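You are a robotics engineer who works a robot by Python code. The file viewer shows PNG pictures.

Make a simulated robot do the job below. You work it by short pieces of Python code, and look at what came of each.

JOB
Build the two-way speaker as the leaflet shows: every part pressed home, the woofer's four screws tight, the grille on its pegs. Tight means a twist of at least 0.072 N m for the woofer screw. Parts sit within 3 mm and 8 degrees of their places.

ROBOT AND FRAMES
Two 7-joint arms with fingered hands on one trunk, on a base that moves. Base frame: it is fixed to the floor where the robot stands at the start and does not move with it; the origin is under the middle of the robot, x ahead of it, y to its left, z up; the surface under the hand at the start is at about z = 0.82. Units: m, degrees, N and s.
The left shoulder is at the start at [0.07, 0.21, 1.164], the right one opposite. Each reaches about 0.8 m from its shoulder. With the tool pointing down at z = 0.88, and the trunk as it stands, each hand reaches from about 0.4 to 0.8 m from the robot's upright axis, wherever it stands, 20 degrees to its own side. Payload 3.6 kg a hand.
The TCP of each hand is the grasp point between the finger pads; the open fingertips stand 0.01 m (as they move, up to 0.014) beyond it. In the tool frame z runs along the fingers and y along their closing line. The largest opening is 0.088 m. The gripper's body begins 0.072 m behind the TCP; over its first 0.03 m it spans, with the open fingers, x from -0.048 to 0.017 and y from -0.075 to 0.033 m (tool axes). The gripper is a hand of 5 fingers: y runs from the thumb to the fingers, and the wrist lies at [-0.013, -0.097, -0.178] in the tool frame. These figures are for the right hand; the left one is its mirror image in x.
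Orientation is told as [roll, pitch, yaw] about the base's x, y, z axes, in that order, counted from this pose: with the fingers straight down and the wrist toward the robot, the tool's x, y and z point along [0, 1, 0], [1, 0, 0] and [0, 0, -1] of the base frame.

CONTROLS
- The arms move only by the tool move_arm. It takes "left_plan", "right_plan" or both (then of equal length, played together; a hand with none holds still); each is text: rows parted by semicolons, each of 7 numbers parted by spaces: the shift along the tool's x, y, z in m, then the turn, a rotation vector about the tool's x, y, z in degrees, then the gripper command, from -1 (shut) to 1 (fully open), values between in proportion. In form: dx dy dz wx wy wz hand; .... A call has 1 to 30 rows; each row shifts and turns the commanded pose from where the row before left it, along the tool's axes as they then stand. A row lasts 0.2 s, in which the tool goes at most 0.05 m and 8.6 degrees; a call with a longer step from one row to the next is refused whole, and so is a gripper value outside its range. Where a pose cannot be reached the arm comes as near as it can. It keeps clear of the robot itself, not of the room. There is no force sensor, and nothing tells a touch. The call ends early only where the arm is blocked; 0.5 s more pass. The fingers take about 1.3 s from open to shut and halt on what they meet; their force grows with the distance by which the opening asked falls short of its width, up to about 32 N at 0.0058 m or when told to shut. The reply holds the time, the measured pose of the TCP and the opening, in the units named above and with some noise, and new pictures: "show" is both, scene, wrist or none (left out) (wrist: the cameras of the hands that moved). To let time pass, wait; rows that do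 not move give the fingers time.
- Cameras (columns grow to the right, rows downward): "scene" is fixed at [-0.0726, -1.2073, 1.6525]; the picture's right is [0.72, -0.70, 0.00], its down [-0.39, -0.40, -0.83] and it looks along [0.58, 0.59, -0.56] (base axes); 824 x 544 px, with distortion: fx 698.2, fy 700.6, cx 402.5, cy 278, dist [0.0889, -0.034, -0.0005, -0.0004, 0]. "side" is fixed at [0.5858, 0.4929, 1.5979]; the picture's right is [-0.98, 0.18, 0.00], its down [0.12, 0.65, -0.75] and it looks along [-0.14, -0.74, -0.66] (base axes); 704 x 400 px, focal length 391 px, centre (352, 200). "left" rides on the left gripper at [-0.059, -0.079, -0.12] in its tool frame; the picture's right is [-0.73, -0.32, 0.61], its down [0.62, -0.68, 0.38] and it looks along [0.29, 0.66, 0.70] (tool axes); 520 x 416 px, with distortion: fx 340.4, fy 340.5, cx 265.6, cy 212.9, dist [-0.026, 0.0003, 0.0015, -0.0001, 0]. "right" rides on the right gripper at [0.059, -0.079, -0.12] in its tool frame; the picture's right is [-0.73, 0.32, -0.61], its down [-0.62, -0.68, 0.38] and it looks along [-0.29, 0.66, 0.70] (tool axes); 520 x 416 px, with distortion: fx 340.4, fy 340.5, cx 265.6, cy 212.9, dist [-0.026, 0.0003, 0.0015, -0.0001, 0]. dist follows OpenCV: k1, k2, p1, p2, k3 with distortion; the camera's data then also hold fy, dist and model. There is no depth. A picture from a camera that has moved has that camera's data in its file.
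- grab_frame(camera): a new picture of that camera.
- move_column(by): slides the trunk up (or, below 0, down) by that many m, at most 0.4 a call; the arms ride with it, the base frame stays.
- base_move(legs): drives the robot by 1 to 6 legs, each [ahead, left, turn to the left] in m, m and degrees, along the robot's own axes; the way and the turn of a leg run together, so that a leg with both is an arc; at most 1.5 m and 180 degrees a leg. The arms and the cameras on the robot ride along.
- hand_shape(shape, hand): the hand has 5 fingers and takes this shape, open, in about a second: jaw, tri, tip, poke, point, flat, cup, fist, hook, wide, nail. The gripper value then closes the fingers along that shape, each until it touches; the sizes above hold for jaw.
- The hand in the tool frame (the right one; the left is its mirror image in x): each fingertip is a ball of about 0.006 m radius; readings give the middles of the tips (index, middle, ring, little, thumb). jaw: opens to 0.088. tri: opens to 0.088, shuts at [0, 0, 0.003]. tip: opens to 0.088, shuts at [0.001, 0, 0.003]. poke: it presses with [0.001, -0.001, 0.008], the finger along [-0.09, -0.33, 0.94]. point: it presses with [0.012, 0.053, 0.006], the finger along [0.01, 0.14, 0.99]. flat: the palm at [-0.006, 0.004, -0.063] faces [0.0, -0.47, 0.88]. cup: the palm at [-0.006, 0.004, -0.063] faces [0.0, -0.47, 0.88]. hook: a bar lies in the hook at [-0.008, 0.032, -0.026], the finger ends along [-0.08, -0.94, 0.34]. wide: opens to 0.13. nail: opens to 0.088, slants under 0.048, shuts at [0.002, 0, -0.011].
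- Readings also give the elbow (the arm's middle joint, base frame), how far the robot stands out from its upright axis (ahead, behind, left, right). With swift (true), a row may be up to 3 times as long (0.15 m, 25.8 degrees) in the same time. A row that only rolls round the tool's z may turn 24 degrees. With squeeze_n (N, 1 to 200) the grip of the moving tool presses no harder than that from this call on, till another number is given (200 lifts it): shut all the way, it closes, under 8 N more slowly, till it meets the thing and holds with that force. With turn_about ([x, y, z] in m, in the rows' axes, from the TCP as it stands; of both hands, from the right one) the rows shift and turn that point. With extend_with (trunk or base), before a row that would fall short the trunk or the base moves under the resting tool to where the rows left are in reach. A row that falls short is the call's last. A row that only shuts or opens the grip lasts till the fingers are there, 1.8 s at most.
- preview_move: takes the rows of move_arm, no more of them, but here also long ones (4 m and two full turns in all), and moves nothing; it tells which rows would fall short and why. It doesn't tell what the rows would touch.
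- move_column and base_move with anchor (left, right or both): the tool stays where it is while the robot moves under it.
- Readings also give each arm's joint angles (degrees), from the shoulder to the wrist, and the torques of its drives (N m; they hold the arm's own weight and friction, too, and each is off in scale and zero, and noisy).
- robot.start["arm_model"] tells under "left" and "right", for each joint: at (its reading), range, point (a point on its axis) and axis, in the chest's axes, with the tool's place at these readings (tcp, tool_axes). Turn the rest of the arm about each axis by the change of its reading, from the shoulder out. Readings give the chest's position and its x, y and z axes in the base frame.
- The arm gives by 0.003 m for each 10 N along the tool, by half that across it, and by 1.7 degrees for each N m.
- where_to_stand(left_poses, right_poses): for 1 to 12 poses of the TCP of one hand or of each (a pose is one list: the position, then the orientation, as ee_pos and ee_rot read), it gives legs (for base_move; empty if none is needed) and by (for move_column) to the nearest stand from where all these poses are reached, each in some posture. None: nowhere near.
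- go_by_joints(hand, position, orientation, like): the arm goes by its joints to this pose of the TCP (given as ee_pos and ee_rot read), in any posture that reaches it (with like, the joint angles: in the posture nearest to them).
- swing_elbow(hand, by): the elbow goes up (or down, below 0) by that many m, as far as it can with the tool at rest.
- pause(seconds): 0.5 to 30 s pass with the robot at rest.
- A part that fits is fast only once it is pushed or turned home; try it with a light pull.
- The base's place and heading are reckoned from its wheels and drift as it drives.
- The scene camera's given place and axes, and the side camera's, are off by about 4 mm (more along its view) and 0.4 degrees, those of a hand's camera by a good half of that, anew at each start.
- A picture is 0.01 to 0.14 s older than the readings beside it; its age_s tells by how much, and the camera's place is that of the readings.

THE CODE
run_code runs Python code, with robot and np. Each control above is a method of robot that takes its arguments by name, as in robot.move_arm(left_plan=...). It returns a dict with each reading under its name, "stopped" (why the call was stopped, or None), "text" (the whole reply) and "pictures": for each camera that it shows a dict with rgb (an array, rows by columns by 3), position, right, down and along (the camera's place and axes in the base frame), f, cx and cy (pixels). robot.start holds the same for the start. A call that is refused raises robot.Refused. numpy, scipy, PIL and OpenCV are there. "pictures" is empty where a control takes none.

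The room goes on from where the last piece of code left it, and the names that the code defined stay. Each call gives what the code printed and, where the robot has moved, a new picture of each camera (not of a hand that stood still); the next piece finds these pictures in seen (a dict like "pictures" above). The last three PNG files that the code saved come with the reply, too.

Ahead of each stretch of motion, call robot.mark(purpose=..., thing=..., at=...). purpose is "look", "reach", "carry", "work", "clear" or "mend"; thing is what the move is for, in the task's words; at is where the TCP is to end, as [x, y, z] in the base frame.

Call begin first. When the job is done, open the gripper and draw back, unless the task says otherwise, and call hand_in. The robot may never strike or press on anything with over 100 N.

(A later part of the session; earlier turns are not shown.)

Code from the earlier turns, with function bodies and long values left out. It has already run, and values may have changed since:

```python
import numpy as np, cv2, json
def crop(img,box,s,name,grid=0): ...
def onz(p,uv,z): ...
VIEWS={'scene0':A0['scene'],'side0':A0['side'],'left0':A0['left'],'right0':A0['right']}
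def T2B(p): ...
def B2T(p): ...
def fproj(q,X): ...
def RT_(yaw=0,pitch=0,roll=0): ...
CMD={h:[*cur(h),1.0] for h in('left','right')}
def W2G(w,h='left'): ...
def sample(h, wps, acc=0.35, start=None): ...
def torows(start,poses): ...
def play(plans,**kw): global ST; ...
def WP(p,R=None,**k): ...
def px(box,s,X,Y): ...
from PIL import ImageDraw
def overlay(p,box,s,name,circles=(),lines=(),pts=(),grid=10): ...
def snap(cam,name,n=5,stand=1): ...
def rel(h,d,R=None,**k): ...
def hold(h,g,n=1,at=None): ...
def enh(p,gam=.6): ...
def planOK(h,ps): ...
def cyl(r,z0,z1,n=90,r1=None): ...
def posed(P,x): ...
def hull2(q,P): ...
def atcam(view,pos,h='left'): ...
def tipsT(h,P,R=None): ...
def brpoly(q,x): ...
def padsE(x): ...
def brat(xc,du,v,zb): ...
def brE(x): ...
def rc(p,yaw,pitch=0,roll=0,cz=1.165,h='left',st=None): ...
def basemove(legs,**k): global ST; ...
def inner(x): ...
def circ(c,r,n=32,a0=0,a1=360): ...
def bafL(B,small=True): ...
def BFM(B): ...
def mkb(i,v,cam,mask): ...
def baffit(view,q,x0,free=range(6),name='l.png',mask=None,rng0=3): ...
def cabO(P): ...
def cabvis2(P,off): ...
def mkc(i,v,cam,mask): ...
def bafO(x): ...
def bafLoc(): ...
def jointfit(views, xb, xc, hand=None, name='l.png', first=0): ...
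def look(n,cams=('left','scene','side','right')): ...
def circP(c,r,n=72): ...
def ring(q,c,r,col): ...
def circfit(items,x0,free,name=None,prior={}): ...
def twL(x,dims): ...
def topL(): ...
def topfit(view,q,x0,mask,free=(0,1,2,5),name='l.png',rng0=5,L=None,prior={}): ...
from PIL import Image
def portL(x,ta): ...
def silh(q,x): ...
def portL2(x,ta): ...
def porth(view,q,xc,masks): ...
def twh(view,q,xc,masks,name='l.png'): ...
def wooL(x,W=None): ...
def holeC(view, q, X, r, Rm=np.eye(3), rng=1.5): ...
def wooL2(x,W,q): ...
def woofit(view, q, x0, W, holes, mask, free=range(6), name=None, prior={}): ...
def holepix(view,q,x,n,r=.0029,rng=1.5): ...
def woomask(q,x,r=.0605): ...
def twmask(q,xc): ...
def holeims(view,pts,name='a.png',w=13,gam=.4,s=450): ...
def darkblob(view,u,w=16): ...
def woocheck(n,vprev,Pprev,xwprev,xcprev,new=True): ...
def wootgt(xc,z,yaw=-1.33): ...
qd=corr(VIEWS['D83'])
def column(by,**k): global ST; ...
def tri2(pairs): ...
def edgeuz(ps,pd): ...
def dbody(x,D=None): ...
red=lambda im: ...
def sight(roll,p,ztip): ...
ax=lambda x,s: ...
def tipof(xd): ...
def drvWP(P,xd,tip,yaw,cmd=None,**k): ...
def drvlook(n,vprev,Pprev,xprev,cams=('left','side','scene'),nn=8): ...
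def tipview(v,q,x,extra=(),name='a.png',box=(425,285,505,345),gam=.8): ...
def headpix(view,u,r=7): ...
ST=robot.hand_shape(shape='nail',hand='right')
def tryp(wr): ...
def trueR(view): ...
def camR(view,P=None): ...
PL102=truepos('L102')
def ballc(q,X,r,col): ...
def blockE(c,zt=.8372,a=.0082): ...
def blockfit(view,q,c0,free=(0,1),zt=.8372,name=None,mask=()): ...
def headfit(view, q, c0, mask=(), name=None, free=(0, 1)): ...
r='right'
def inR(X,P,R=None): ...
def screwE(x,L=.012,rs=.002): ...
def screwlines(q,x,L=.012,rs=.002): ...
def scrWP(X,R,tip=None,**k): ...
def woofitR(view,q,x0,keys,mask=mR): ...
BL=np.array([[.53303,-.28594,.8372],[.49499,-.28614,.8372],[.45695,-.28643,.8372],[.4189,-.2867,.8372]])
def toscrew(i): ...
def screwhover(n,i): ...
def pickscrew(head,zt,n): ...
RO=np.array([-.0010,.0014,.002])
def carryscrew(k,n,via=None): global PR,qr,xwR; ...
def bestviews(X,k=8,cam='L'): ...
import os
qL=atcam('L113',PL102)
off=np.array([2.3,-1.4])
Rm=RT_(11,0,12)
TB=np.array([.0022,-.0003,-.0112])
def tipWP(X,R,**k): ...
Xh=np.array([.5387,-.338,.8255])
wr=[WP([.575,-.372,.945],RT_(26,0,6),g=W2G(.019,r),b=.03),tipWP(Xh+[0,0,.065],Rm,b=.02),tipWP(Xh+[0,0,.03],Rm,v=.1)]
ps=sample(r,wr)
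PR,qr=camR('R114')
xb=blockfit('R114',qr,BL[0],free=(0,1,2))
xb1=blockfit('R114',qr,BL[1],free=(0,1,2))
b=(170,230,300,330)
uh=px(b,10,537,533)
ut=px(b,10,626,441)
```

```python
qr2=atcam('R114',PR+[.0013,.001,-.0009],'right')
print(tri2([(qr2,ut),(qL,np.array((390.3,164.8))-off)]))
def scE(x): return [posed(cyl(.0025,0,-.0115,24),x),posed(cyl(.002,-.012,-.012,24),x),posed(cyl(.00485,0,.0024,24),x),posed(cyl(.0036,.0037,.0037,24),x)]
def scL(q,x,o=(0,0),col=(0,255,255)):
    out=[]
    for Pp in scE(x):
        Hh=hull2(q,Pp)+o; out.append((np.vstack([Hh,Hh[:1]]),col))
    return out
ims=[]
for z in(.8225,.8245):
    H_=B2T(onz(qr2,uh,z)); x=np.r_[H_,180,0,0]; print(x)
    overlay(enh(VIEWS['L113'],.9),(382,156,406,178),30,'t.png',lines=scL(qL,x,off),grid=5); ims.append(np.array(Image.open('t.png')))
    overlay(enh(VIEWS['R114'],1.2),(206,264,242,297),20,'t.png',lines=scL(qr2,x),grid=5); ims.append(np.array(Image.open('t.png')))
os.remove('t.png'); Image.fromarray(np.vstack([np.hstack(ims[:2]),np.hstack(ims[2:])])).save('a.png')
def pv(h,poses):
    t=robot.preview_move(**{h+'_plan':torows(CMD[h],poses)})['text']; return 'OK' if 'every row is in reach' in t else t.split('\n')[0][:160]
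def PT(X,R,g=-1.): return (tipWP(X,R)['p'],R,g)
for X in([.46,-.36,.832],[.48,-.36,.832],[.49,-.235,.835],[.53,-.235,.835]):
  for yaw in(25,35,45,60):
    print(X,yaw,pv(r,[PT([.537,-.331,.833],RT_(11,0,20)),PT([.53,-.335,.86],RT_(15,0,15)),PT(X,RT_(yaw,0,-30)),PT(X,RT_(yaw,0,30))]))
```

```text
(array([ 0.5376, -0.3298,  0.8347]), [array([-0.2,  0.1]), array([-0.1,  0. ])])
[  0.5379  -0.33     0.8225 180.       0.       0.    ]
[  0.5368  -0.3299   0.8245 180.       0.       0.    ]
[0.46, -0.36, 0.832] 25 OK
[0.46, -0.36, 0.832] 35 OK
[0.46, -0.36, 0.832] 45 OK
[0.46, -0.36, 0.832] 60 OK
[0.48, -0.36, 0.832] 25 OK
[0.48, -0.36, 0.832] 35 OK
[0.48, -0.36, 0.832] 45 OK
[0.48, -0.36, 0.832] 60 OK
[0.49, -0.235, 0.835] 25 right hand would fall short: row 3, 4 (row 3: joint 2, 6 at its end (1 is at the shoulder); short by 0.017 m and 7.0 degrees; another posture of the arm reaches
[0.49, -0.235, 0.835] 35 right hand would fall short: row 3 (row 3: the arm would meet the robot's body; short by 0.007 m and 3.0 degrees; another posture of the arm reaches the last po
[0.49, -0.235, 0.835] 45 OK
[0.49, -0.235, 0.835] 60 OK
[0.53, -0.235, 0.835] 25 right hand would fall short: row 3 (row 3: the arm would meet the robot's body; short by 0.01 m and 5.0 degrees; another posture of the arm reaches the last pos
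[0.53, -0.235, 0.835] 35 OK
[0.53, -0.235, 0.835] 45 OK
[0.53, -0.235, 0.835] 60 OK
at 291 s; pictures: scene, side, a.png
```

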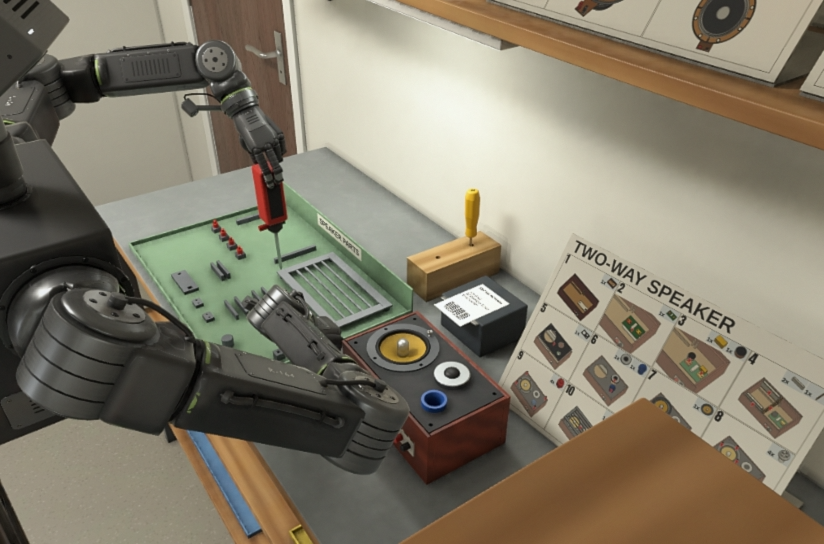

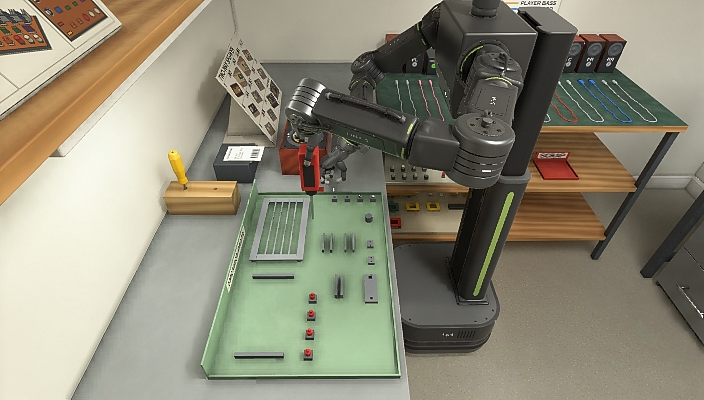

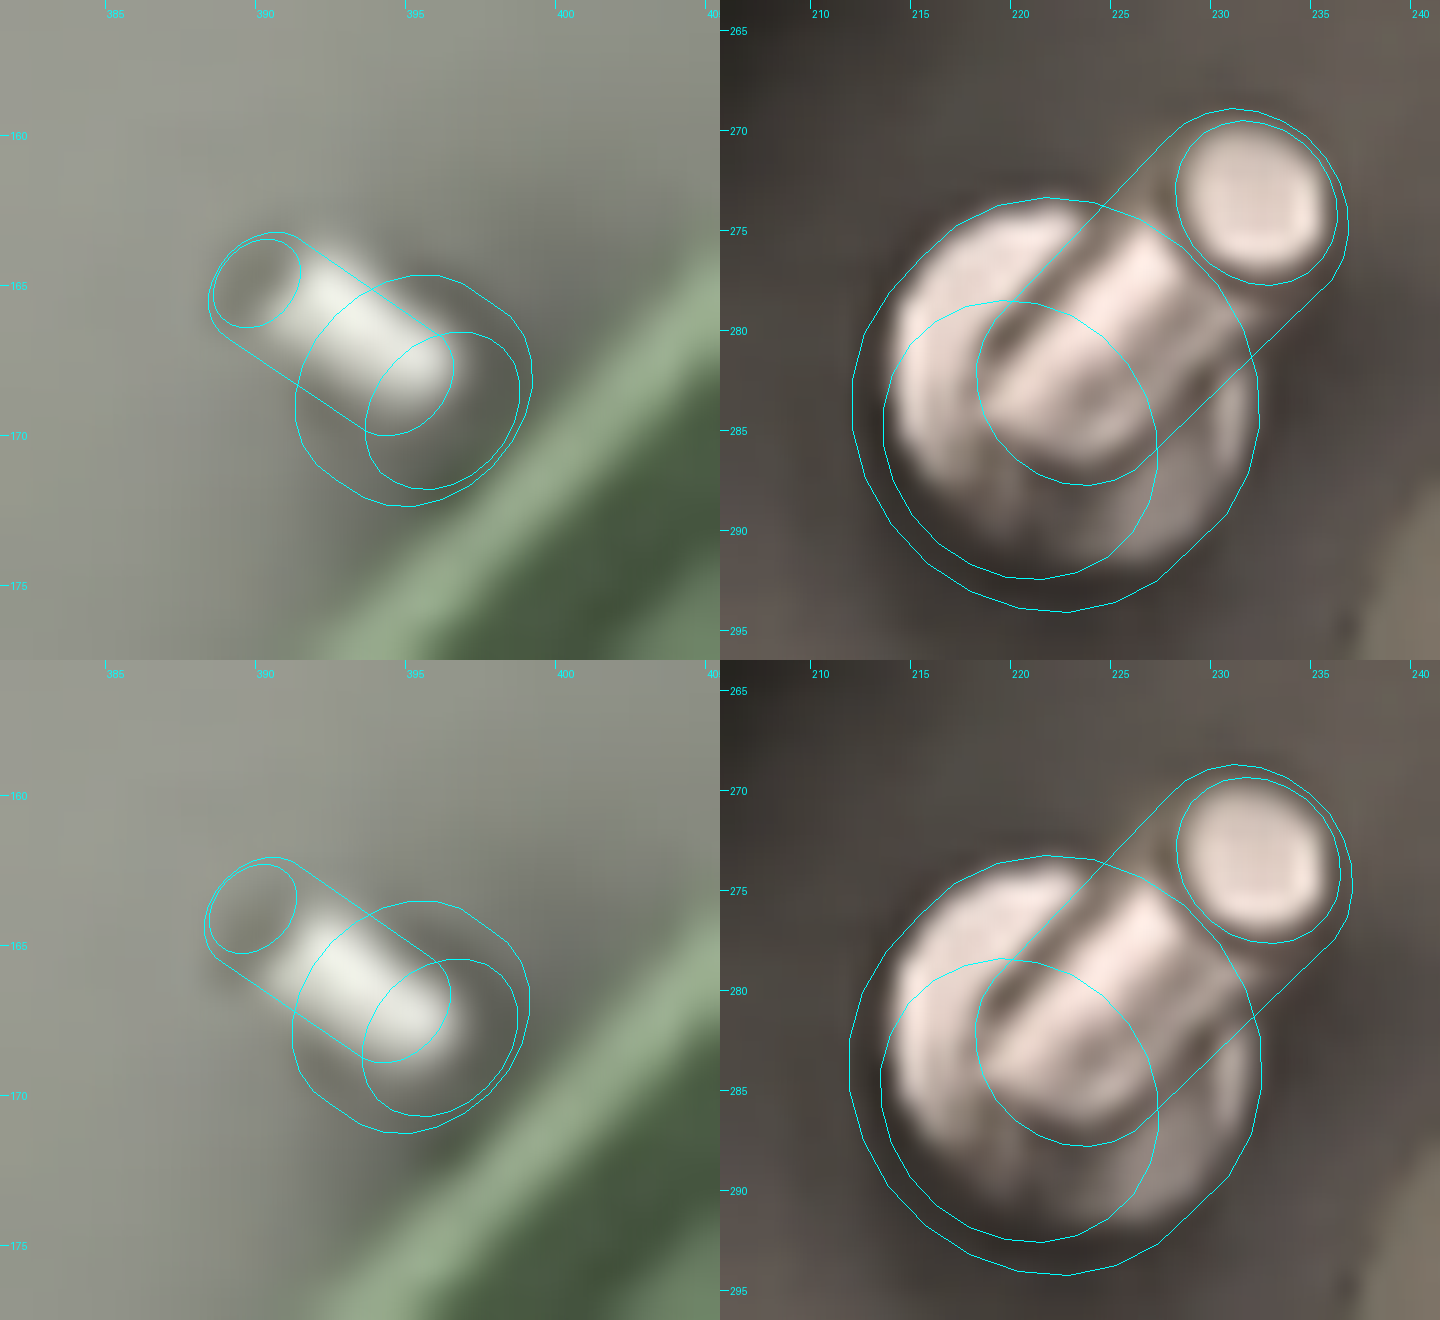

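```python
RO2=np.array([-.0007,.0021,.0001])
def tipWP(X,R,ro=None,**k): return WP(np.array(X)-B2T(R@TB)-(RO2 if ro is None else ro),R,**k)
Rm=RT_(6,0,18); Xp=np.array([.5376,-.330,.8302])
robot.mark(purpose='mend',thing='dropped woofer screw',at=list(tipWP(Xp,Rm)['p']))
ps=sample(r,[tipWP(Xp+[0,0,.014],Rm,g=W2G(.014,r),v=.06,b=.006),tipWP(Xp,Rm,v=.035)])
if planOK(r,ps): play({r:ps},squeeze_n=3)
look(115,('right','left'))
def Rframe(view,cs=(0,1)):
    # TCP place in the frame of the holder blocks
    P,q=camR(view); d=[]
    for i in cs:
        x=blockfit(view,q,BL[i],free=(0,1)); d.append(BL[i][:2]-x[:2])
    P=P+np.r_[np.mean(d,0),0]; return P,atcam(view,P,'right')
PR,qr=Rframe('R115'); print(PR,PR-B2T(CMD[r][0])); print('shank point in tool',inR(Xp,PR),ST['right_fingertips'])
tp=tipsT(r,PR); x=np.r_[.5376,-.330,.823,180,0,0]
overlay(enh(VIEWS['R115'],.8),(215,215,305,305),12,'a.png',lines=scL(qr,x)+[ballc(qr,tp[j],.006,(255,255,0)) for j in(0,4)])
crop(enh(VIEWS['L115'],.8),(345,125,435,200),12,'b.png',10)
```

```text
TEXT: ["right joints allow a turn about the tool's z of: [20.0, -220.0]"]
right t 292.5 T [ 0.5352 -0.3303  0.8201] rpy [18.2  0.   6.2] err mm [-3.3  0.4  1.3] deg [0.2 0.  0.2] w 0.014 chest 1.232 
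   q [48.1, 16.7, -90.7, 100.1, 11.0, -65.6, 96.0] 
   tq [10.62, -2.19, 5.07, 3.42, -0.34, 0.29, -0.02] stopped None
L115 tool by cam pose [ 0.574 -0.134  1.096] minus cmd [-0.9  0.6 -1.6] [-0.4  -0.22  0.17]
R115 tool by cam pose [ 0.5355 -0.3295  0.8212] minus cmd [-3.   1.2  2.5] [-0.16  0.09  0.18]
edgefit [ 532.57 -286.52] n 80 med 0.22 sd [0.14 0.14]
edgefit [ 494.21 -286.62] n 80 med 0.2 sd [0.1  0.12]
[ 0.536  -0.3294  0.8207] [-0.0025  0.0013  0.0019]
shank point in tool [ 2.192   1.5662 -9.309 ] [[0.002, 0.0133, -0.0097], [-0.0075, -0.0034, -0.0387], [-0.0203, -0.0064, -0.0469], [-0.03, -0.0069, -0.0513], [0.0016, -0.0149, -0.0113]]
at 293 s; pictures: scene, right, side, a.png, b.png
```

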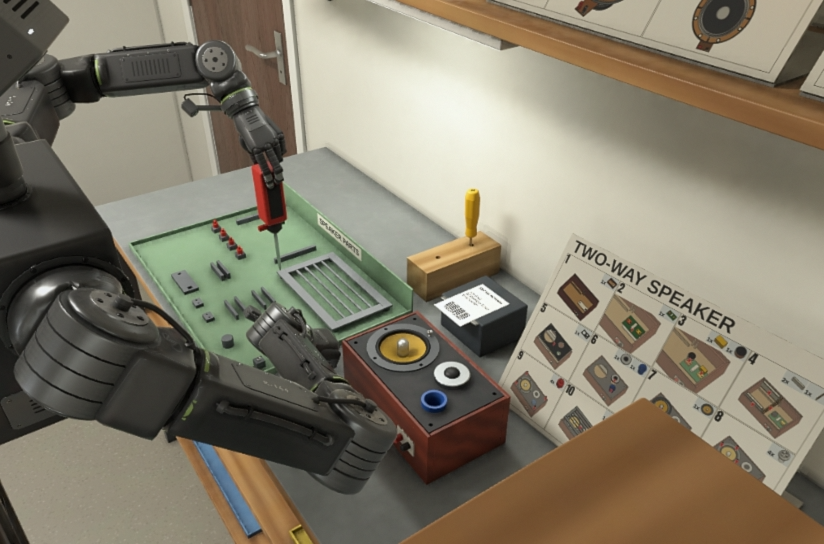

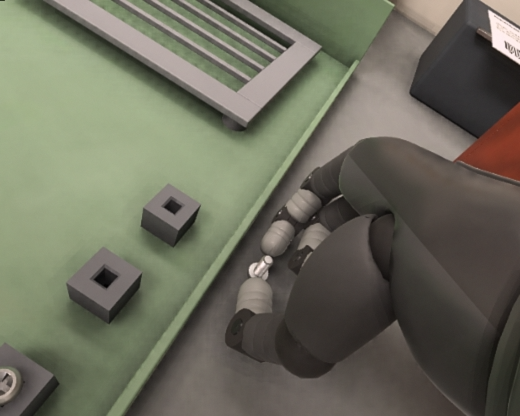

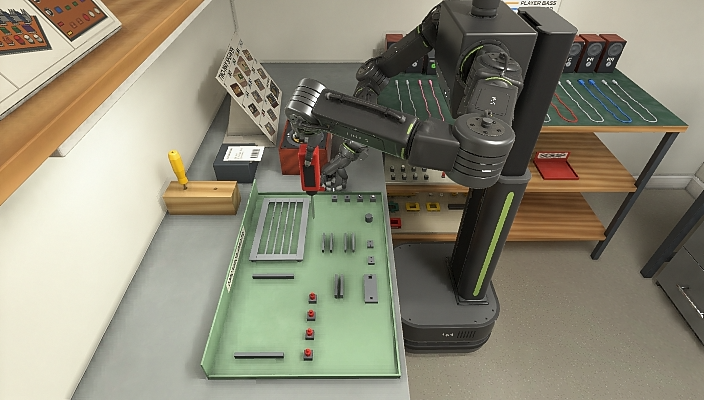

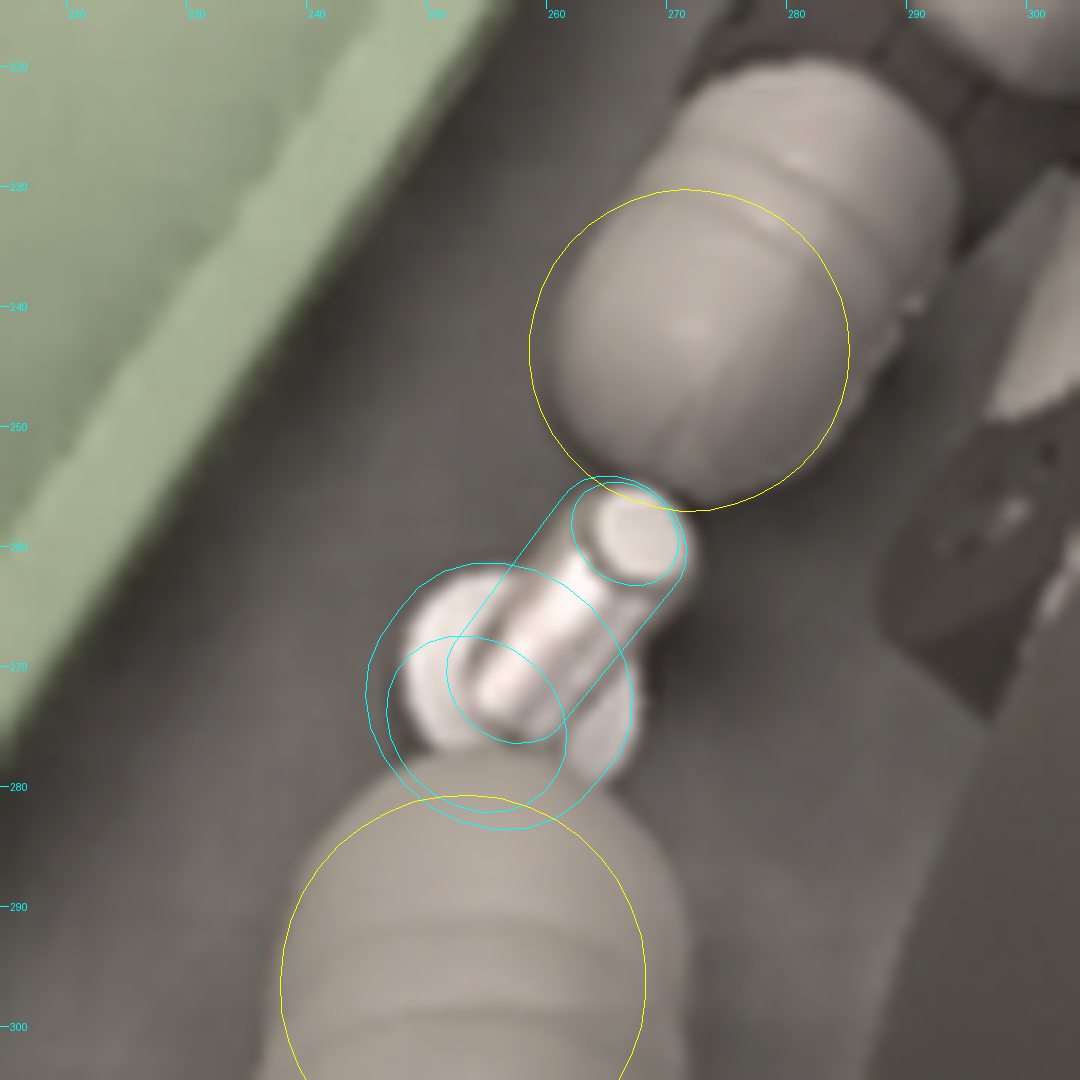

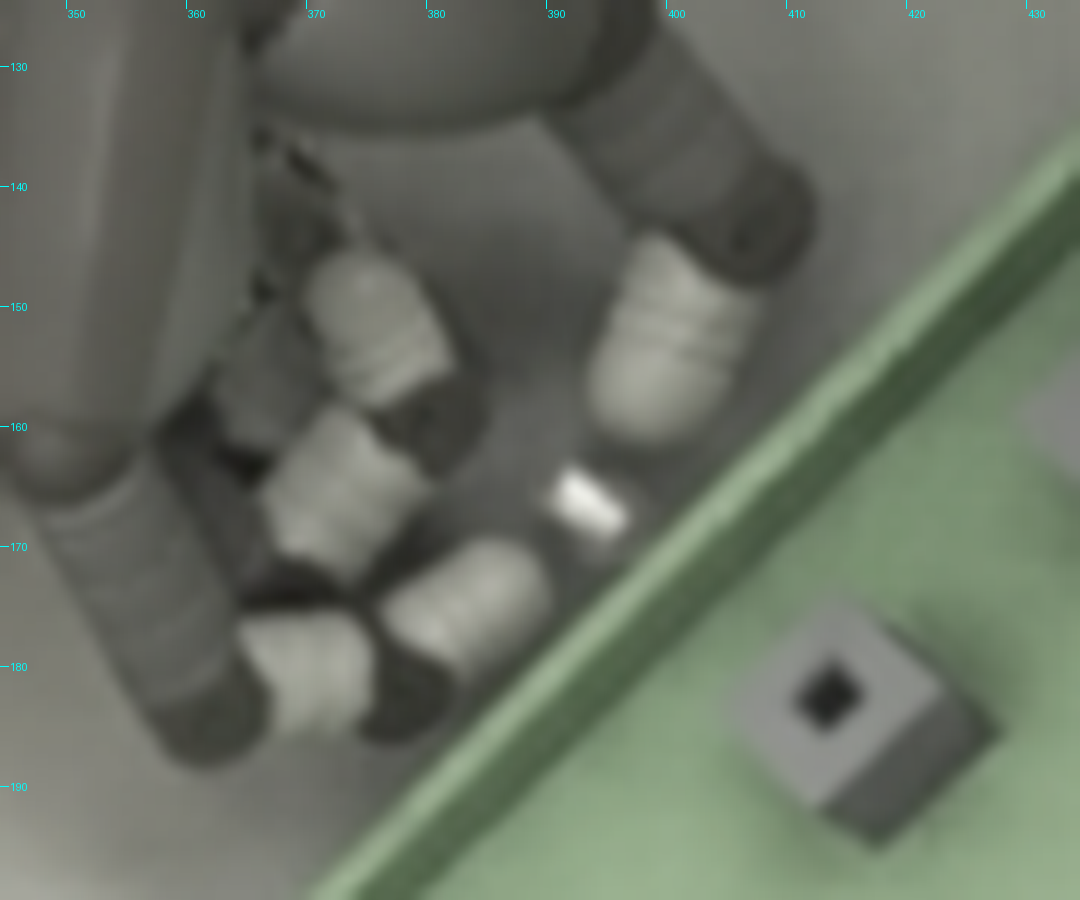

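```python
ps=sample(r,[rel(r,[.0019,.0002,-.0012],v=.02)]); ps+=hold(r,-1.,1,at=ps[-1])
play({r:ps},squeeze_n=3); snap('right','R116c',n=3)
robot.mark(purpose='mend',thing='dropped woofer screw',at=list(CMD[r][0]+T2B([-.003,-.004,.009])))
play({r:sample(r,[rel(r,[0,0,.004],v=.03,b=.002),rel(r,[-.003,-.004,.009],v=.03)])},squeeze_n=3)
look(116,('right','left')); print(ST['right_fingertips'])
def strip(ks,box=(220,230,295,305),s=8,g=.8,name='a.png'):
    ims=[]
    for k in ks:
        crop(enh(VIEWS[k],g),box,s,'t.png',10); im=Image.open('t.png'); ImageDraw.Draw(im).text((40,30),k,fill=(255,255,0)); ims.append(np.array(im))
    os.remove('t.png'); Image.fromarray(np.hstack(ims)).save(name)
strip(['R115','R116c','R116'])
```

```text
TEXT: ["right joints allow a turn about the tool's z of: [20.0, -210.0]"]
right t 294.1 T [ 0.5365 -0.3299  0.8185] rpy [18.2  0.   6.2] err mm [-3.9  0.6  0.9] deg [0.2 0.  0.2] w 0.0021 chest 1.2316 
   q [49.1, 16.5, -91.6, 99.6, 11.5, -65.1, 96.7] 
   tq [10.33, -1.86, 4.71, 3.36, -0.41, 0.22, 0.02] stopped None
R116c tool by cam pose [ 0.5387 -0.3278  0.8198] minus cmd [-1.6  2.7  2.2] [-0.12  0.11  0.22]
TEXT: ["right joints allow a turn about the tool's z of: [20.0, -220.0]"]
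right t 295.3 T [ 0.5351 -0.3344  0.8273] rpy [17.9  0.2  6.2] err mm [-2.3  0.1  0.7] deg [-0.1  0.2  0.2] w 0.002 chest 1.2316 
   q [49.4, 17.7, -91.1, 102.2, 11.9, -66.7, 96.5] 
   tq [10.79, -1.96, 5.2, 3.07, -0.35, 0.27, -0.01] stopped None
L116 tool by cam pose [ 0.574  -0.1339  1.0959] minus cmd [-0.9  0.7 -1.7] [-0.41 -0.21  0.17]
R116 tool by cam pose [ 0.5349 -0.3336  0.827 ] minus cmd [-2.4  0.9  0.4] [-0.14  0.07  0.13]
[[0.0038, 0.0071, -0.0098], [-0.0073, -0.0028, -0.045], [-0.0216, -0.0044, -0.0493], [-0.0302, -0.0062, -0.0549], [0.0014, -0.0098, -0.0111]]
at 295 s; pictures: scene, right, side, a.png
```

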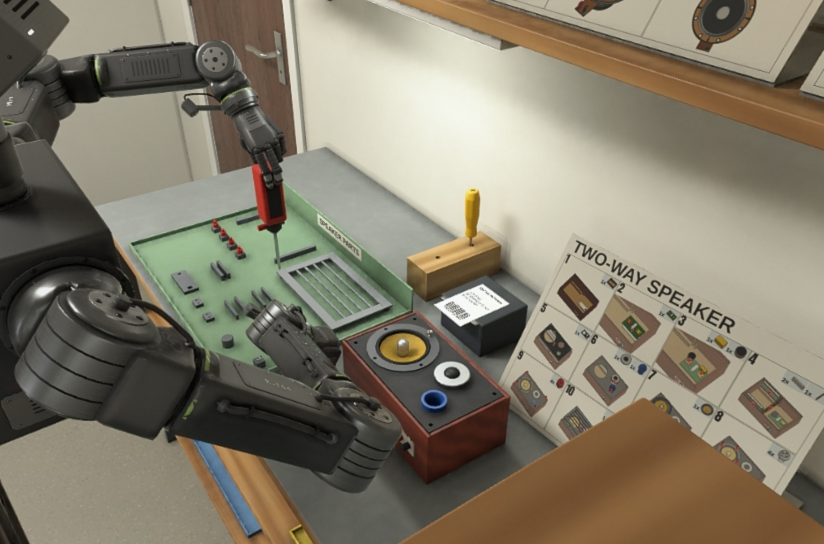

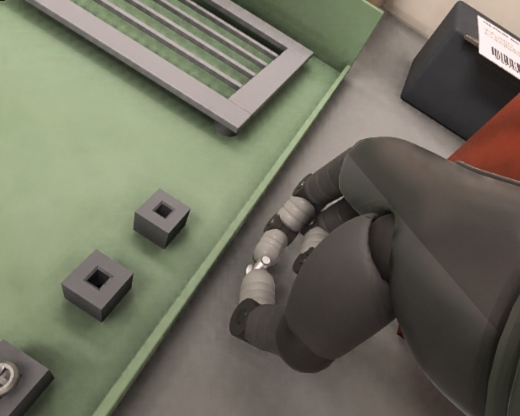

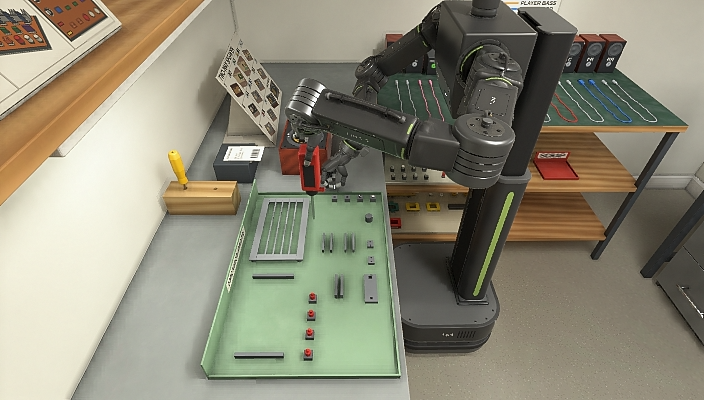

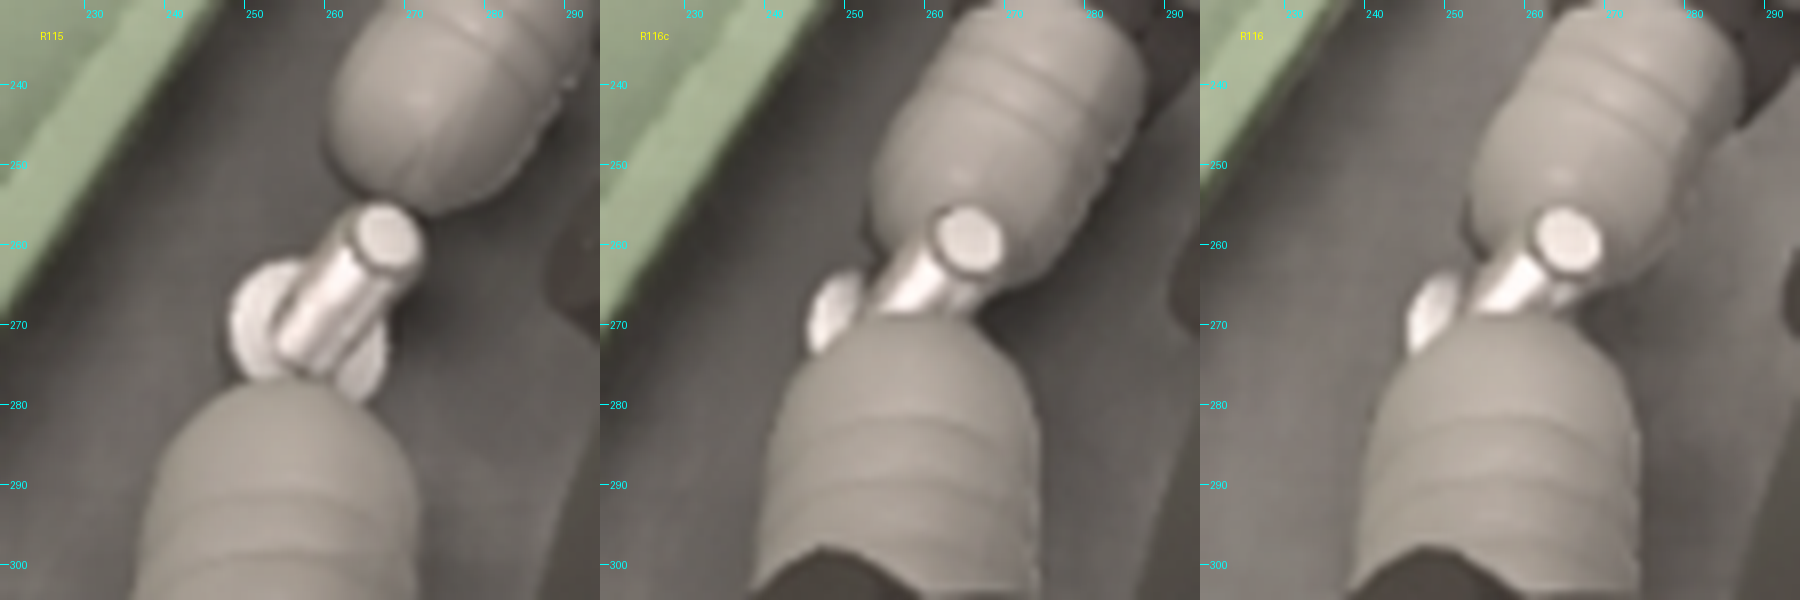

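```python
RO2=np.array([-.002,.0012,.0012]); Xl=np.array([.472,-.366,.8306]); Rl=RT_(30,0,-32)
robot.mark(purpose='mend',thing='dropped woofer screw',at=list(tipWP(Xl,Rl)['p']))
ps=sample(r,[tipWP(Xl+[.006,.003,.010],RT_(28,0,-27),b=.006),tipWP(Xl,Rl,v=.03)]); print(len(ps))
if planOK(r,ps): play({r:ps},squeeze_n=3)
look(117,('right','left')); print(ST['right_fingertips'])
strip(['R116','R117'],box=(210,220,305,315)); crop(enh(VIEWS['L117'],.8),(345,45,465,165),9,'b.png',10)
```

```text
12
TEXT: ["right joints allow a turn about the tool's z of: [0.0, -60.0]"]
right t 298.1 T [ 0.4772 -0.3742  0.8238] rpy [-32.3   0.1  30. ] err mm [-1.  -0.4  2.7] deg [-0.3 -0.1  0. ] w 0.002 chest 1.2318 
   q [89.8, -21.8, -141.5, 103.4, 44.0, -81.3, 108.0] 
   tq [9.05, -0.82, 3.29, 0.69, -0.02, -0.27, 0.05] stopped None
L117 tool by cam pose [ 0.5739 -0.1337  1.0961] minus cmd [-1.   0.9 -1.6] [-0.41 -0.22  0.18]
R117 tool by cam pose [ 0.4773 -0.3716  0.8246] minus cmd [-0.9  2.3  3.5] [-0.31 -0.09  0.13]
[[0.0036, 0.0068, -0.0104], [-0.0073, -0.0028, -0.045], [-0.0216, -0.0044, -0.0493], [-0.0302, -0.0062, -0.0549], [0.0014, -0.0094, -0.0109]]
at 298 s; pictures: scene, right, side, a.png, b.png
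```

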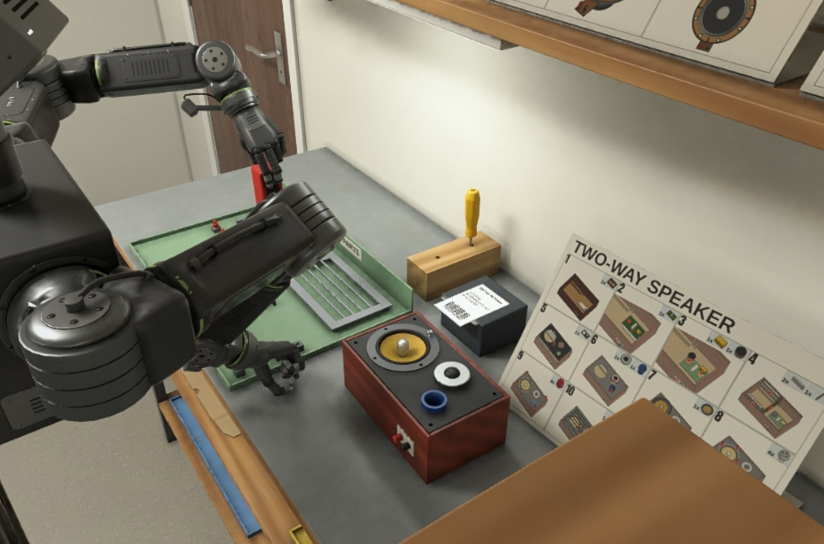

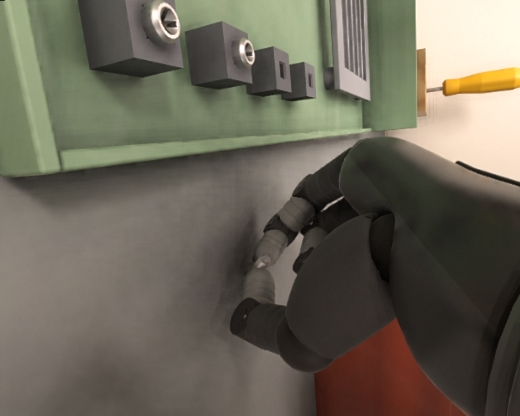

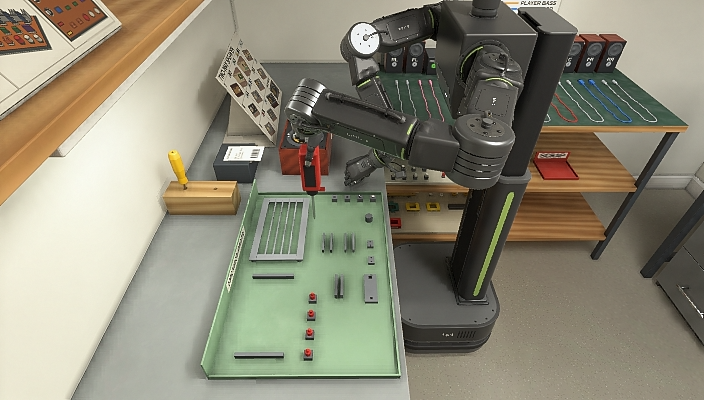

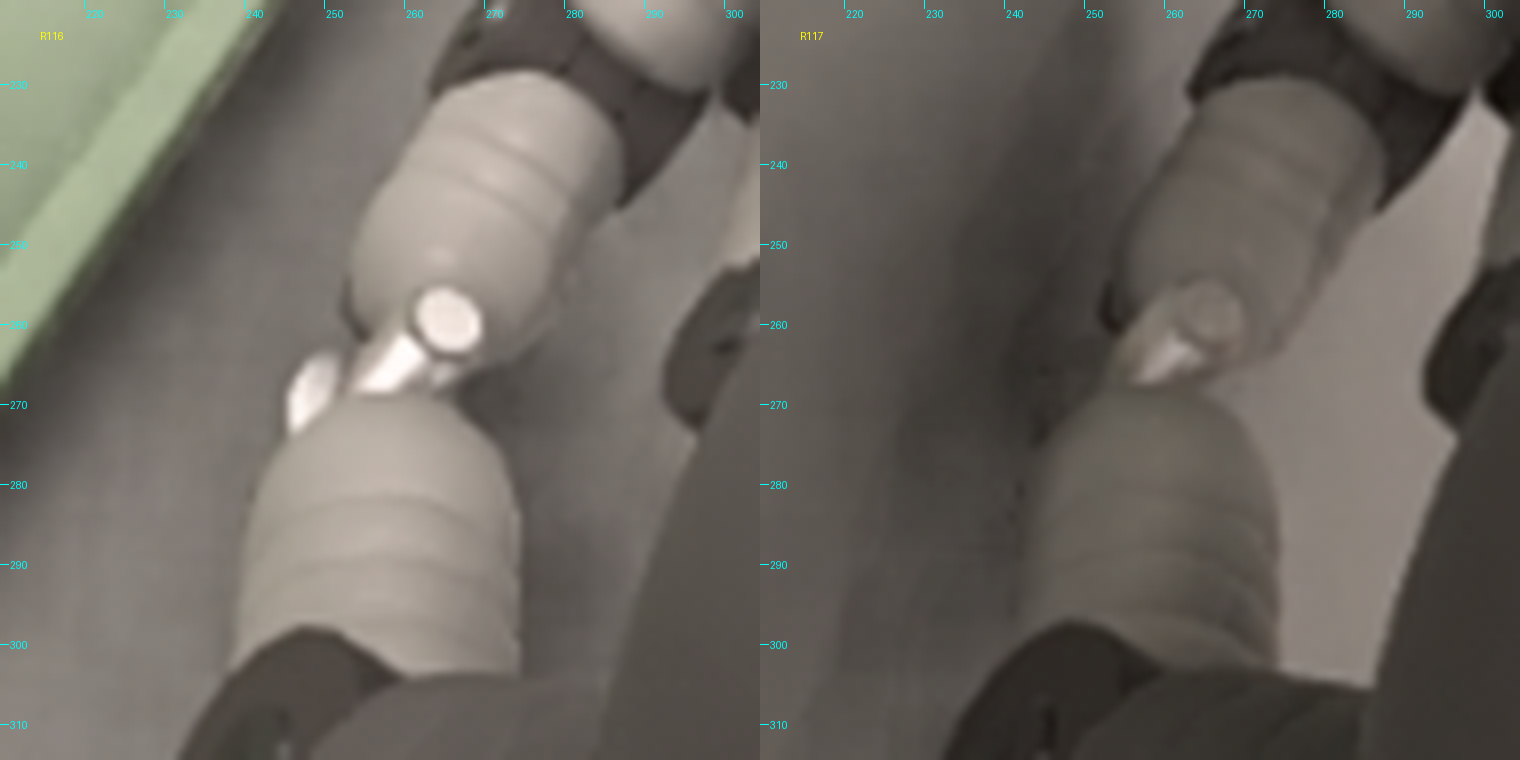

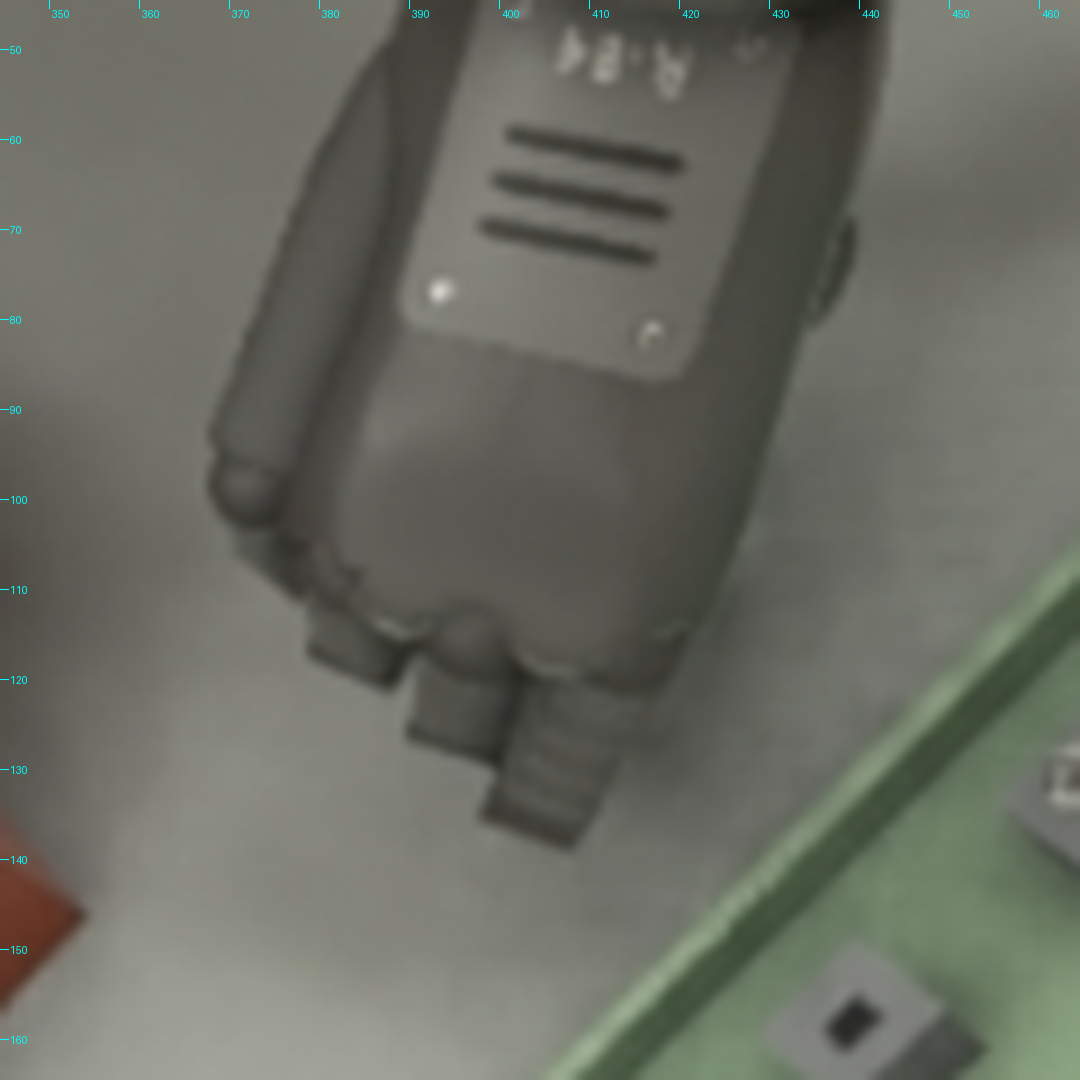

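```python
g20=W2G(.020,r)
ps=sample(r,[rel(r,[0,0,-.0022],v=.02)]); ps+=hold(r,g20,1,at=ps[-1])
play({r:ps},squeeze_n=3); snap('right','R118c',n=5)
strip(['R117','R118c'],box=(190,205,305,320),g=.6)
```

```text
TEXT: ["right joints allow a turn about the tool's z of: [0.0, -60.0]"]
right t 299.4 T [ 0.4767 -0.3742  0.8198] rpy [-32.3   0.2  30. ] err mm [-1.5 -0.4  0.9] deg [-0.4  0.   0. ] w 0.019 chest 1.2318 
   q [89.3, -21.8, -141.7, 103.1, 43.8, -81.2, 108.0] 
   tq [10.17, -0.46, 3.54, 0.26, -0.25, -0.43, 0.03] stopped None
R118c tool by cam pose [ 0.4764 -0.3728  0.821 ] minus cmd [-1.7  1.   2.1] [-0.31 -0.07  0.17]
at 299 s; pictures: scene, right, side, a.png
```

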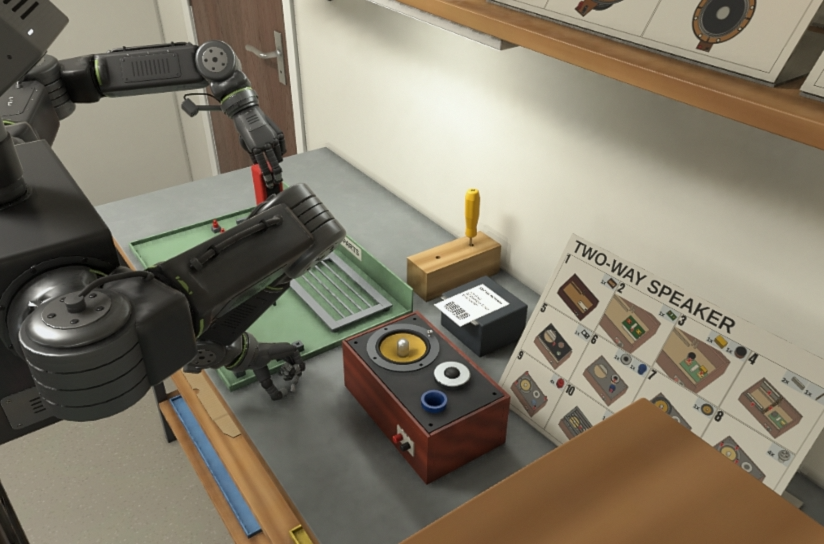

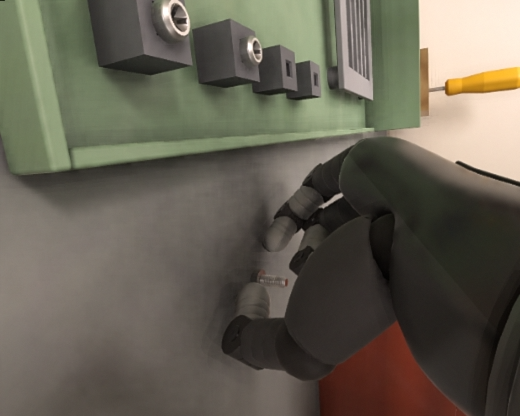

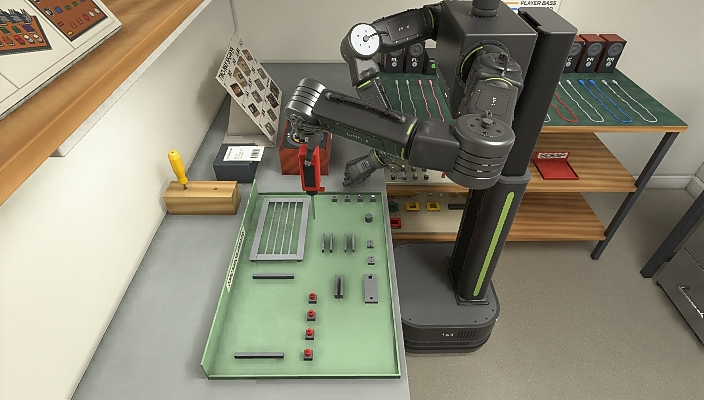

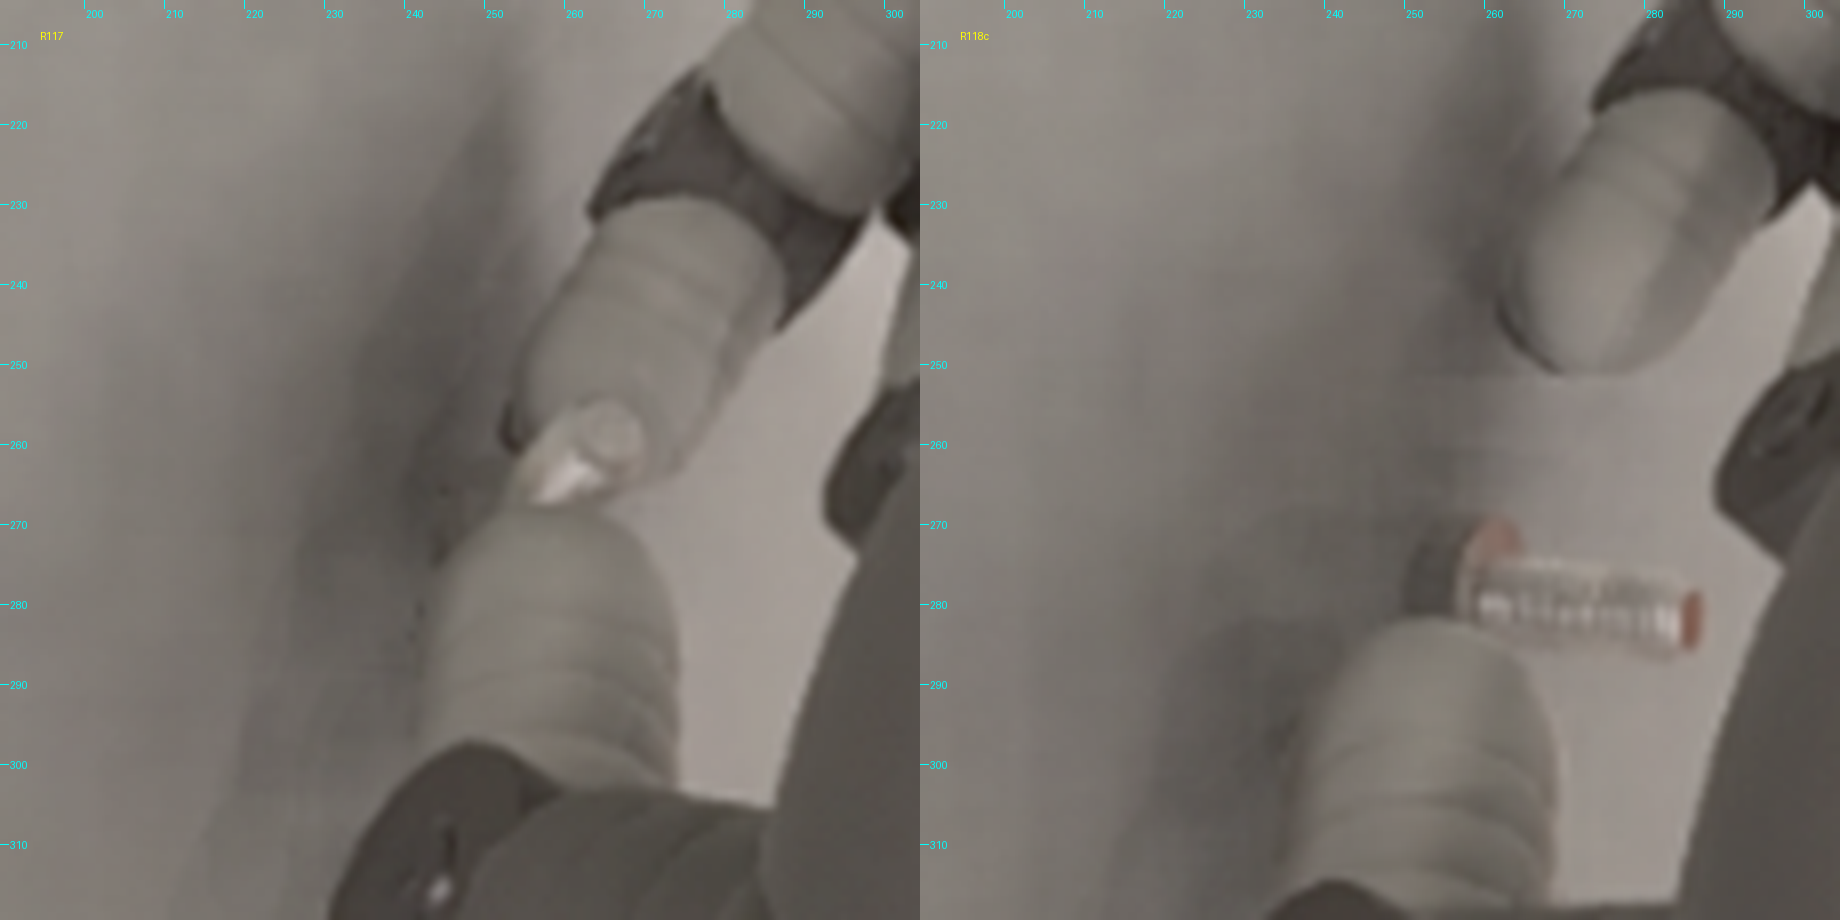

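```python
PR,qr=camR('R118c'); print(PR)
for z in(.822,.823,.824): print(B2T(onz(qr,(260,279.3),z)),B2T(onz(qr,(285.8,282),z+.012)))
Xs=B2T(onz(qr,(260,279.3),.823)); ex=np.array([-.5,.866,0]); Rm=RT_(30,0,30); print(Xs, B2T(T2B(PR)+CMD[r][1]@TB))
Xa=np.r_[Xs[:2],.8365]-.016*ex
robot.mark(purpose='mend',thing='dropped woofer screw',at=list(tipWP(Xa,Rm)['p']))
ps=sample(r,[tipWP(Xa+[0,0,.004],RT_(30,0,-10),g=g20,b=.004),tipWP(Xa+[0,0,.003],RT_(30,0,10),g=g20,b=.002),tipWP(Xa,Rm,g=-1.)]); print(len(ps))
if planOK(r,ps): play({r:ps},squeeze_n=3)
look(119,('right','left')); print(ST['right_fingertips'])
strip(['R119'],box=(190,205,305,320),g=.7); crop(enh(VIEWS['L119'],.8),(345,45,465,165),9,'b.png',10)
```

```text
[ 0.4765 -0.3735  0.8204]
[ 0.4801 -0.3767  0.822 ] [ 0.4817 -0.3775  0.834 ]
[ 0.4783 -0.3758  0.823 ] [ 0.4794 -0.3764  0.835 ]
[ 0.4765 -0.375   0.824 ] [ 0.4772 -0.3754  0.836 ]
[ 0.4783 -0.3758  0.823 ] [ 0.4724 -0.3669  0.8287]
12
TEXT: ["right joints allow a turn about the tool's z of: [170.0, -330.0]"]
right t 302.4 T [ 0.4841 -0.3871  0.8256] rpy [30.  -0.2 30.3] err mm [-2.6  0.5  1.1] deg [ 0.1 -0.2  0.3] w 0.0 chest 1.2332 
   q [70.9, 31.1, -119.8, 110.0, 7.3, -27.4, 111.0] 
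   tq [10.49, 0.58, 4.88, 2.3, -0.24, 0.16, 0.05] stopped None
L119 tool by cam pose [ 0.574  -0.134   1.0959] minus cmd [-0.9  0.6 -1.7] [-0.4  -0.22  0.17]
R119 tool by cam pose [ 0.4841 -0.3875  0.8258] minus cmd [-2.6  0.   1.3] [-0.14 -0.12  0.18]
[[0.0036, 0.0042, -0.0094], [-0.0071, -0.0023, -0.0398], [-0.0204, -0.0056, -0.0463], [-0.0309, -0.0069, -0.0521], [0.0022, -0.0065, -0.0103]]
at 302 s; pictures: scene, right, side, a.png, b.png
```

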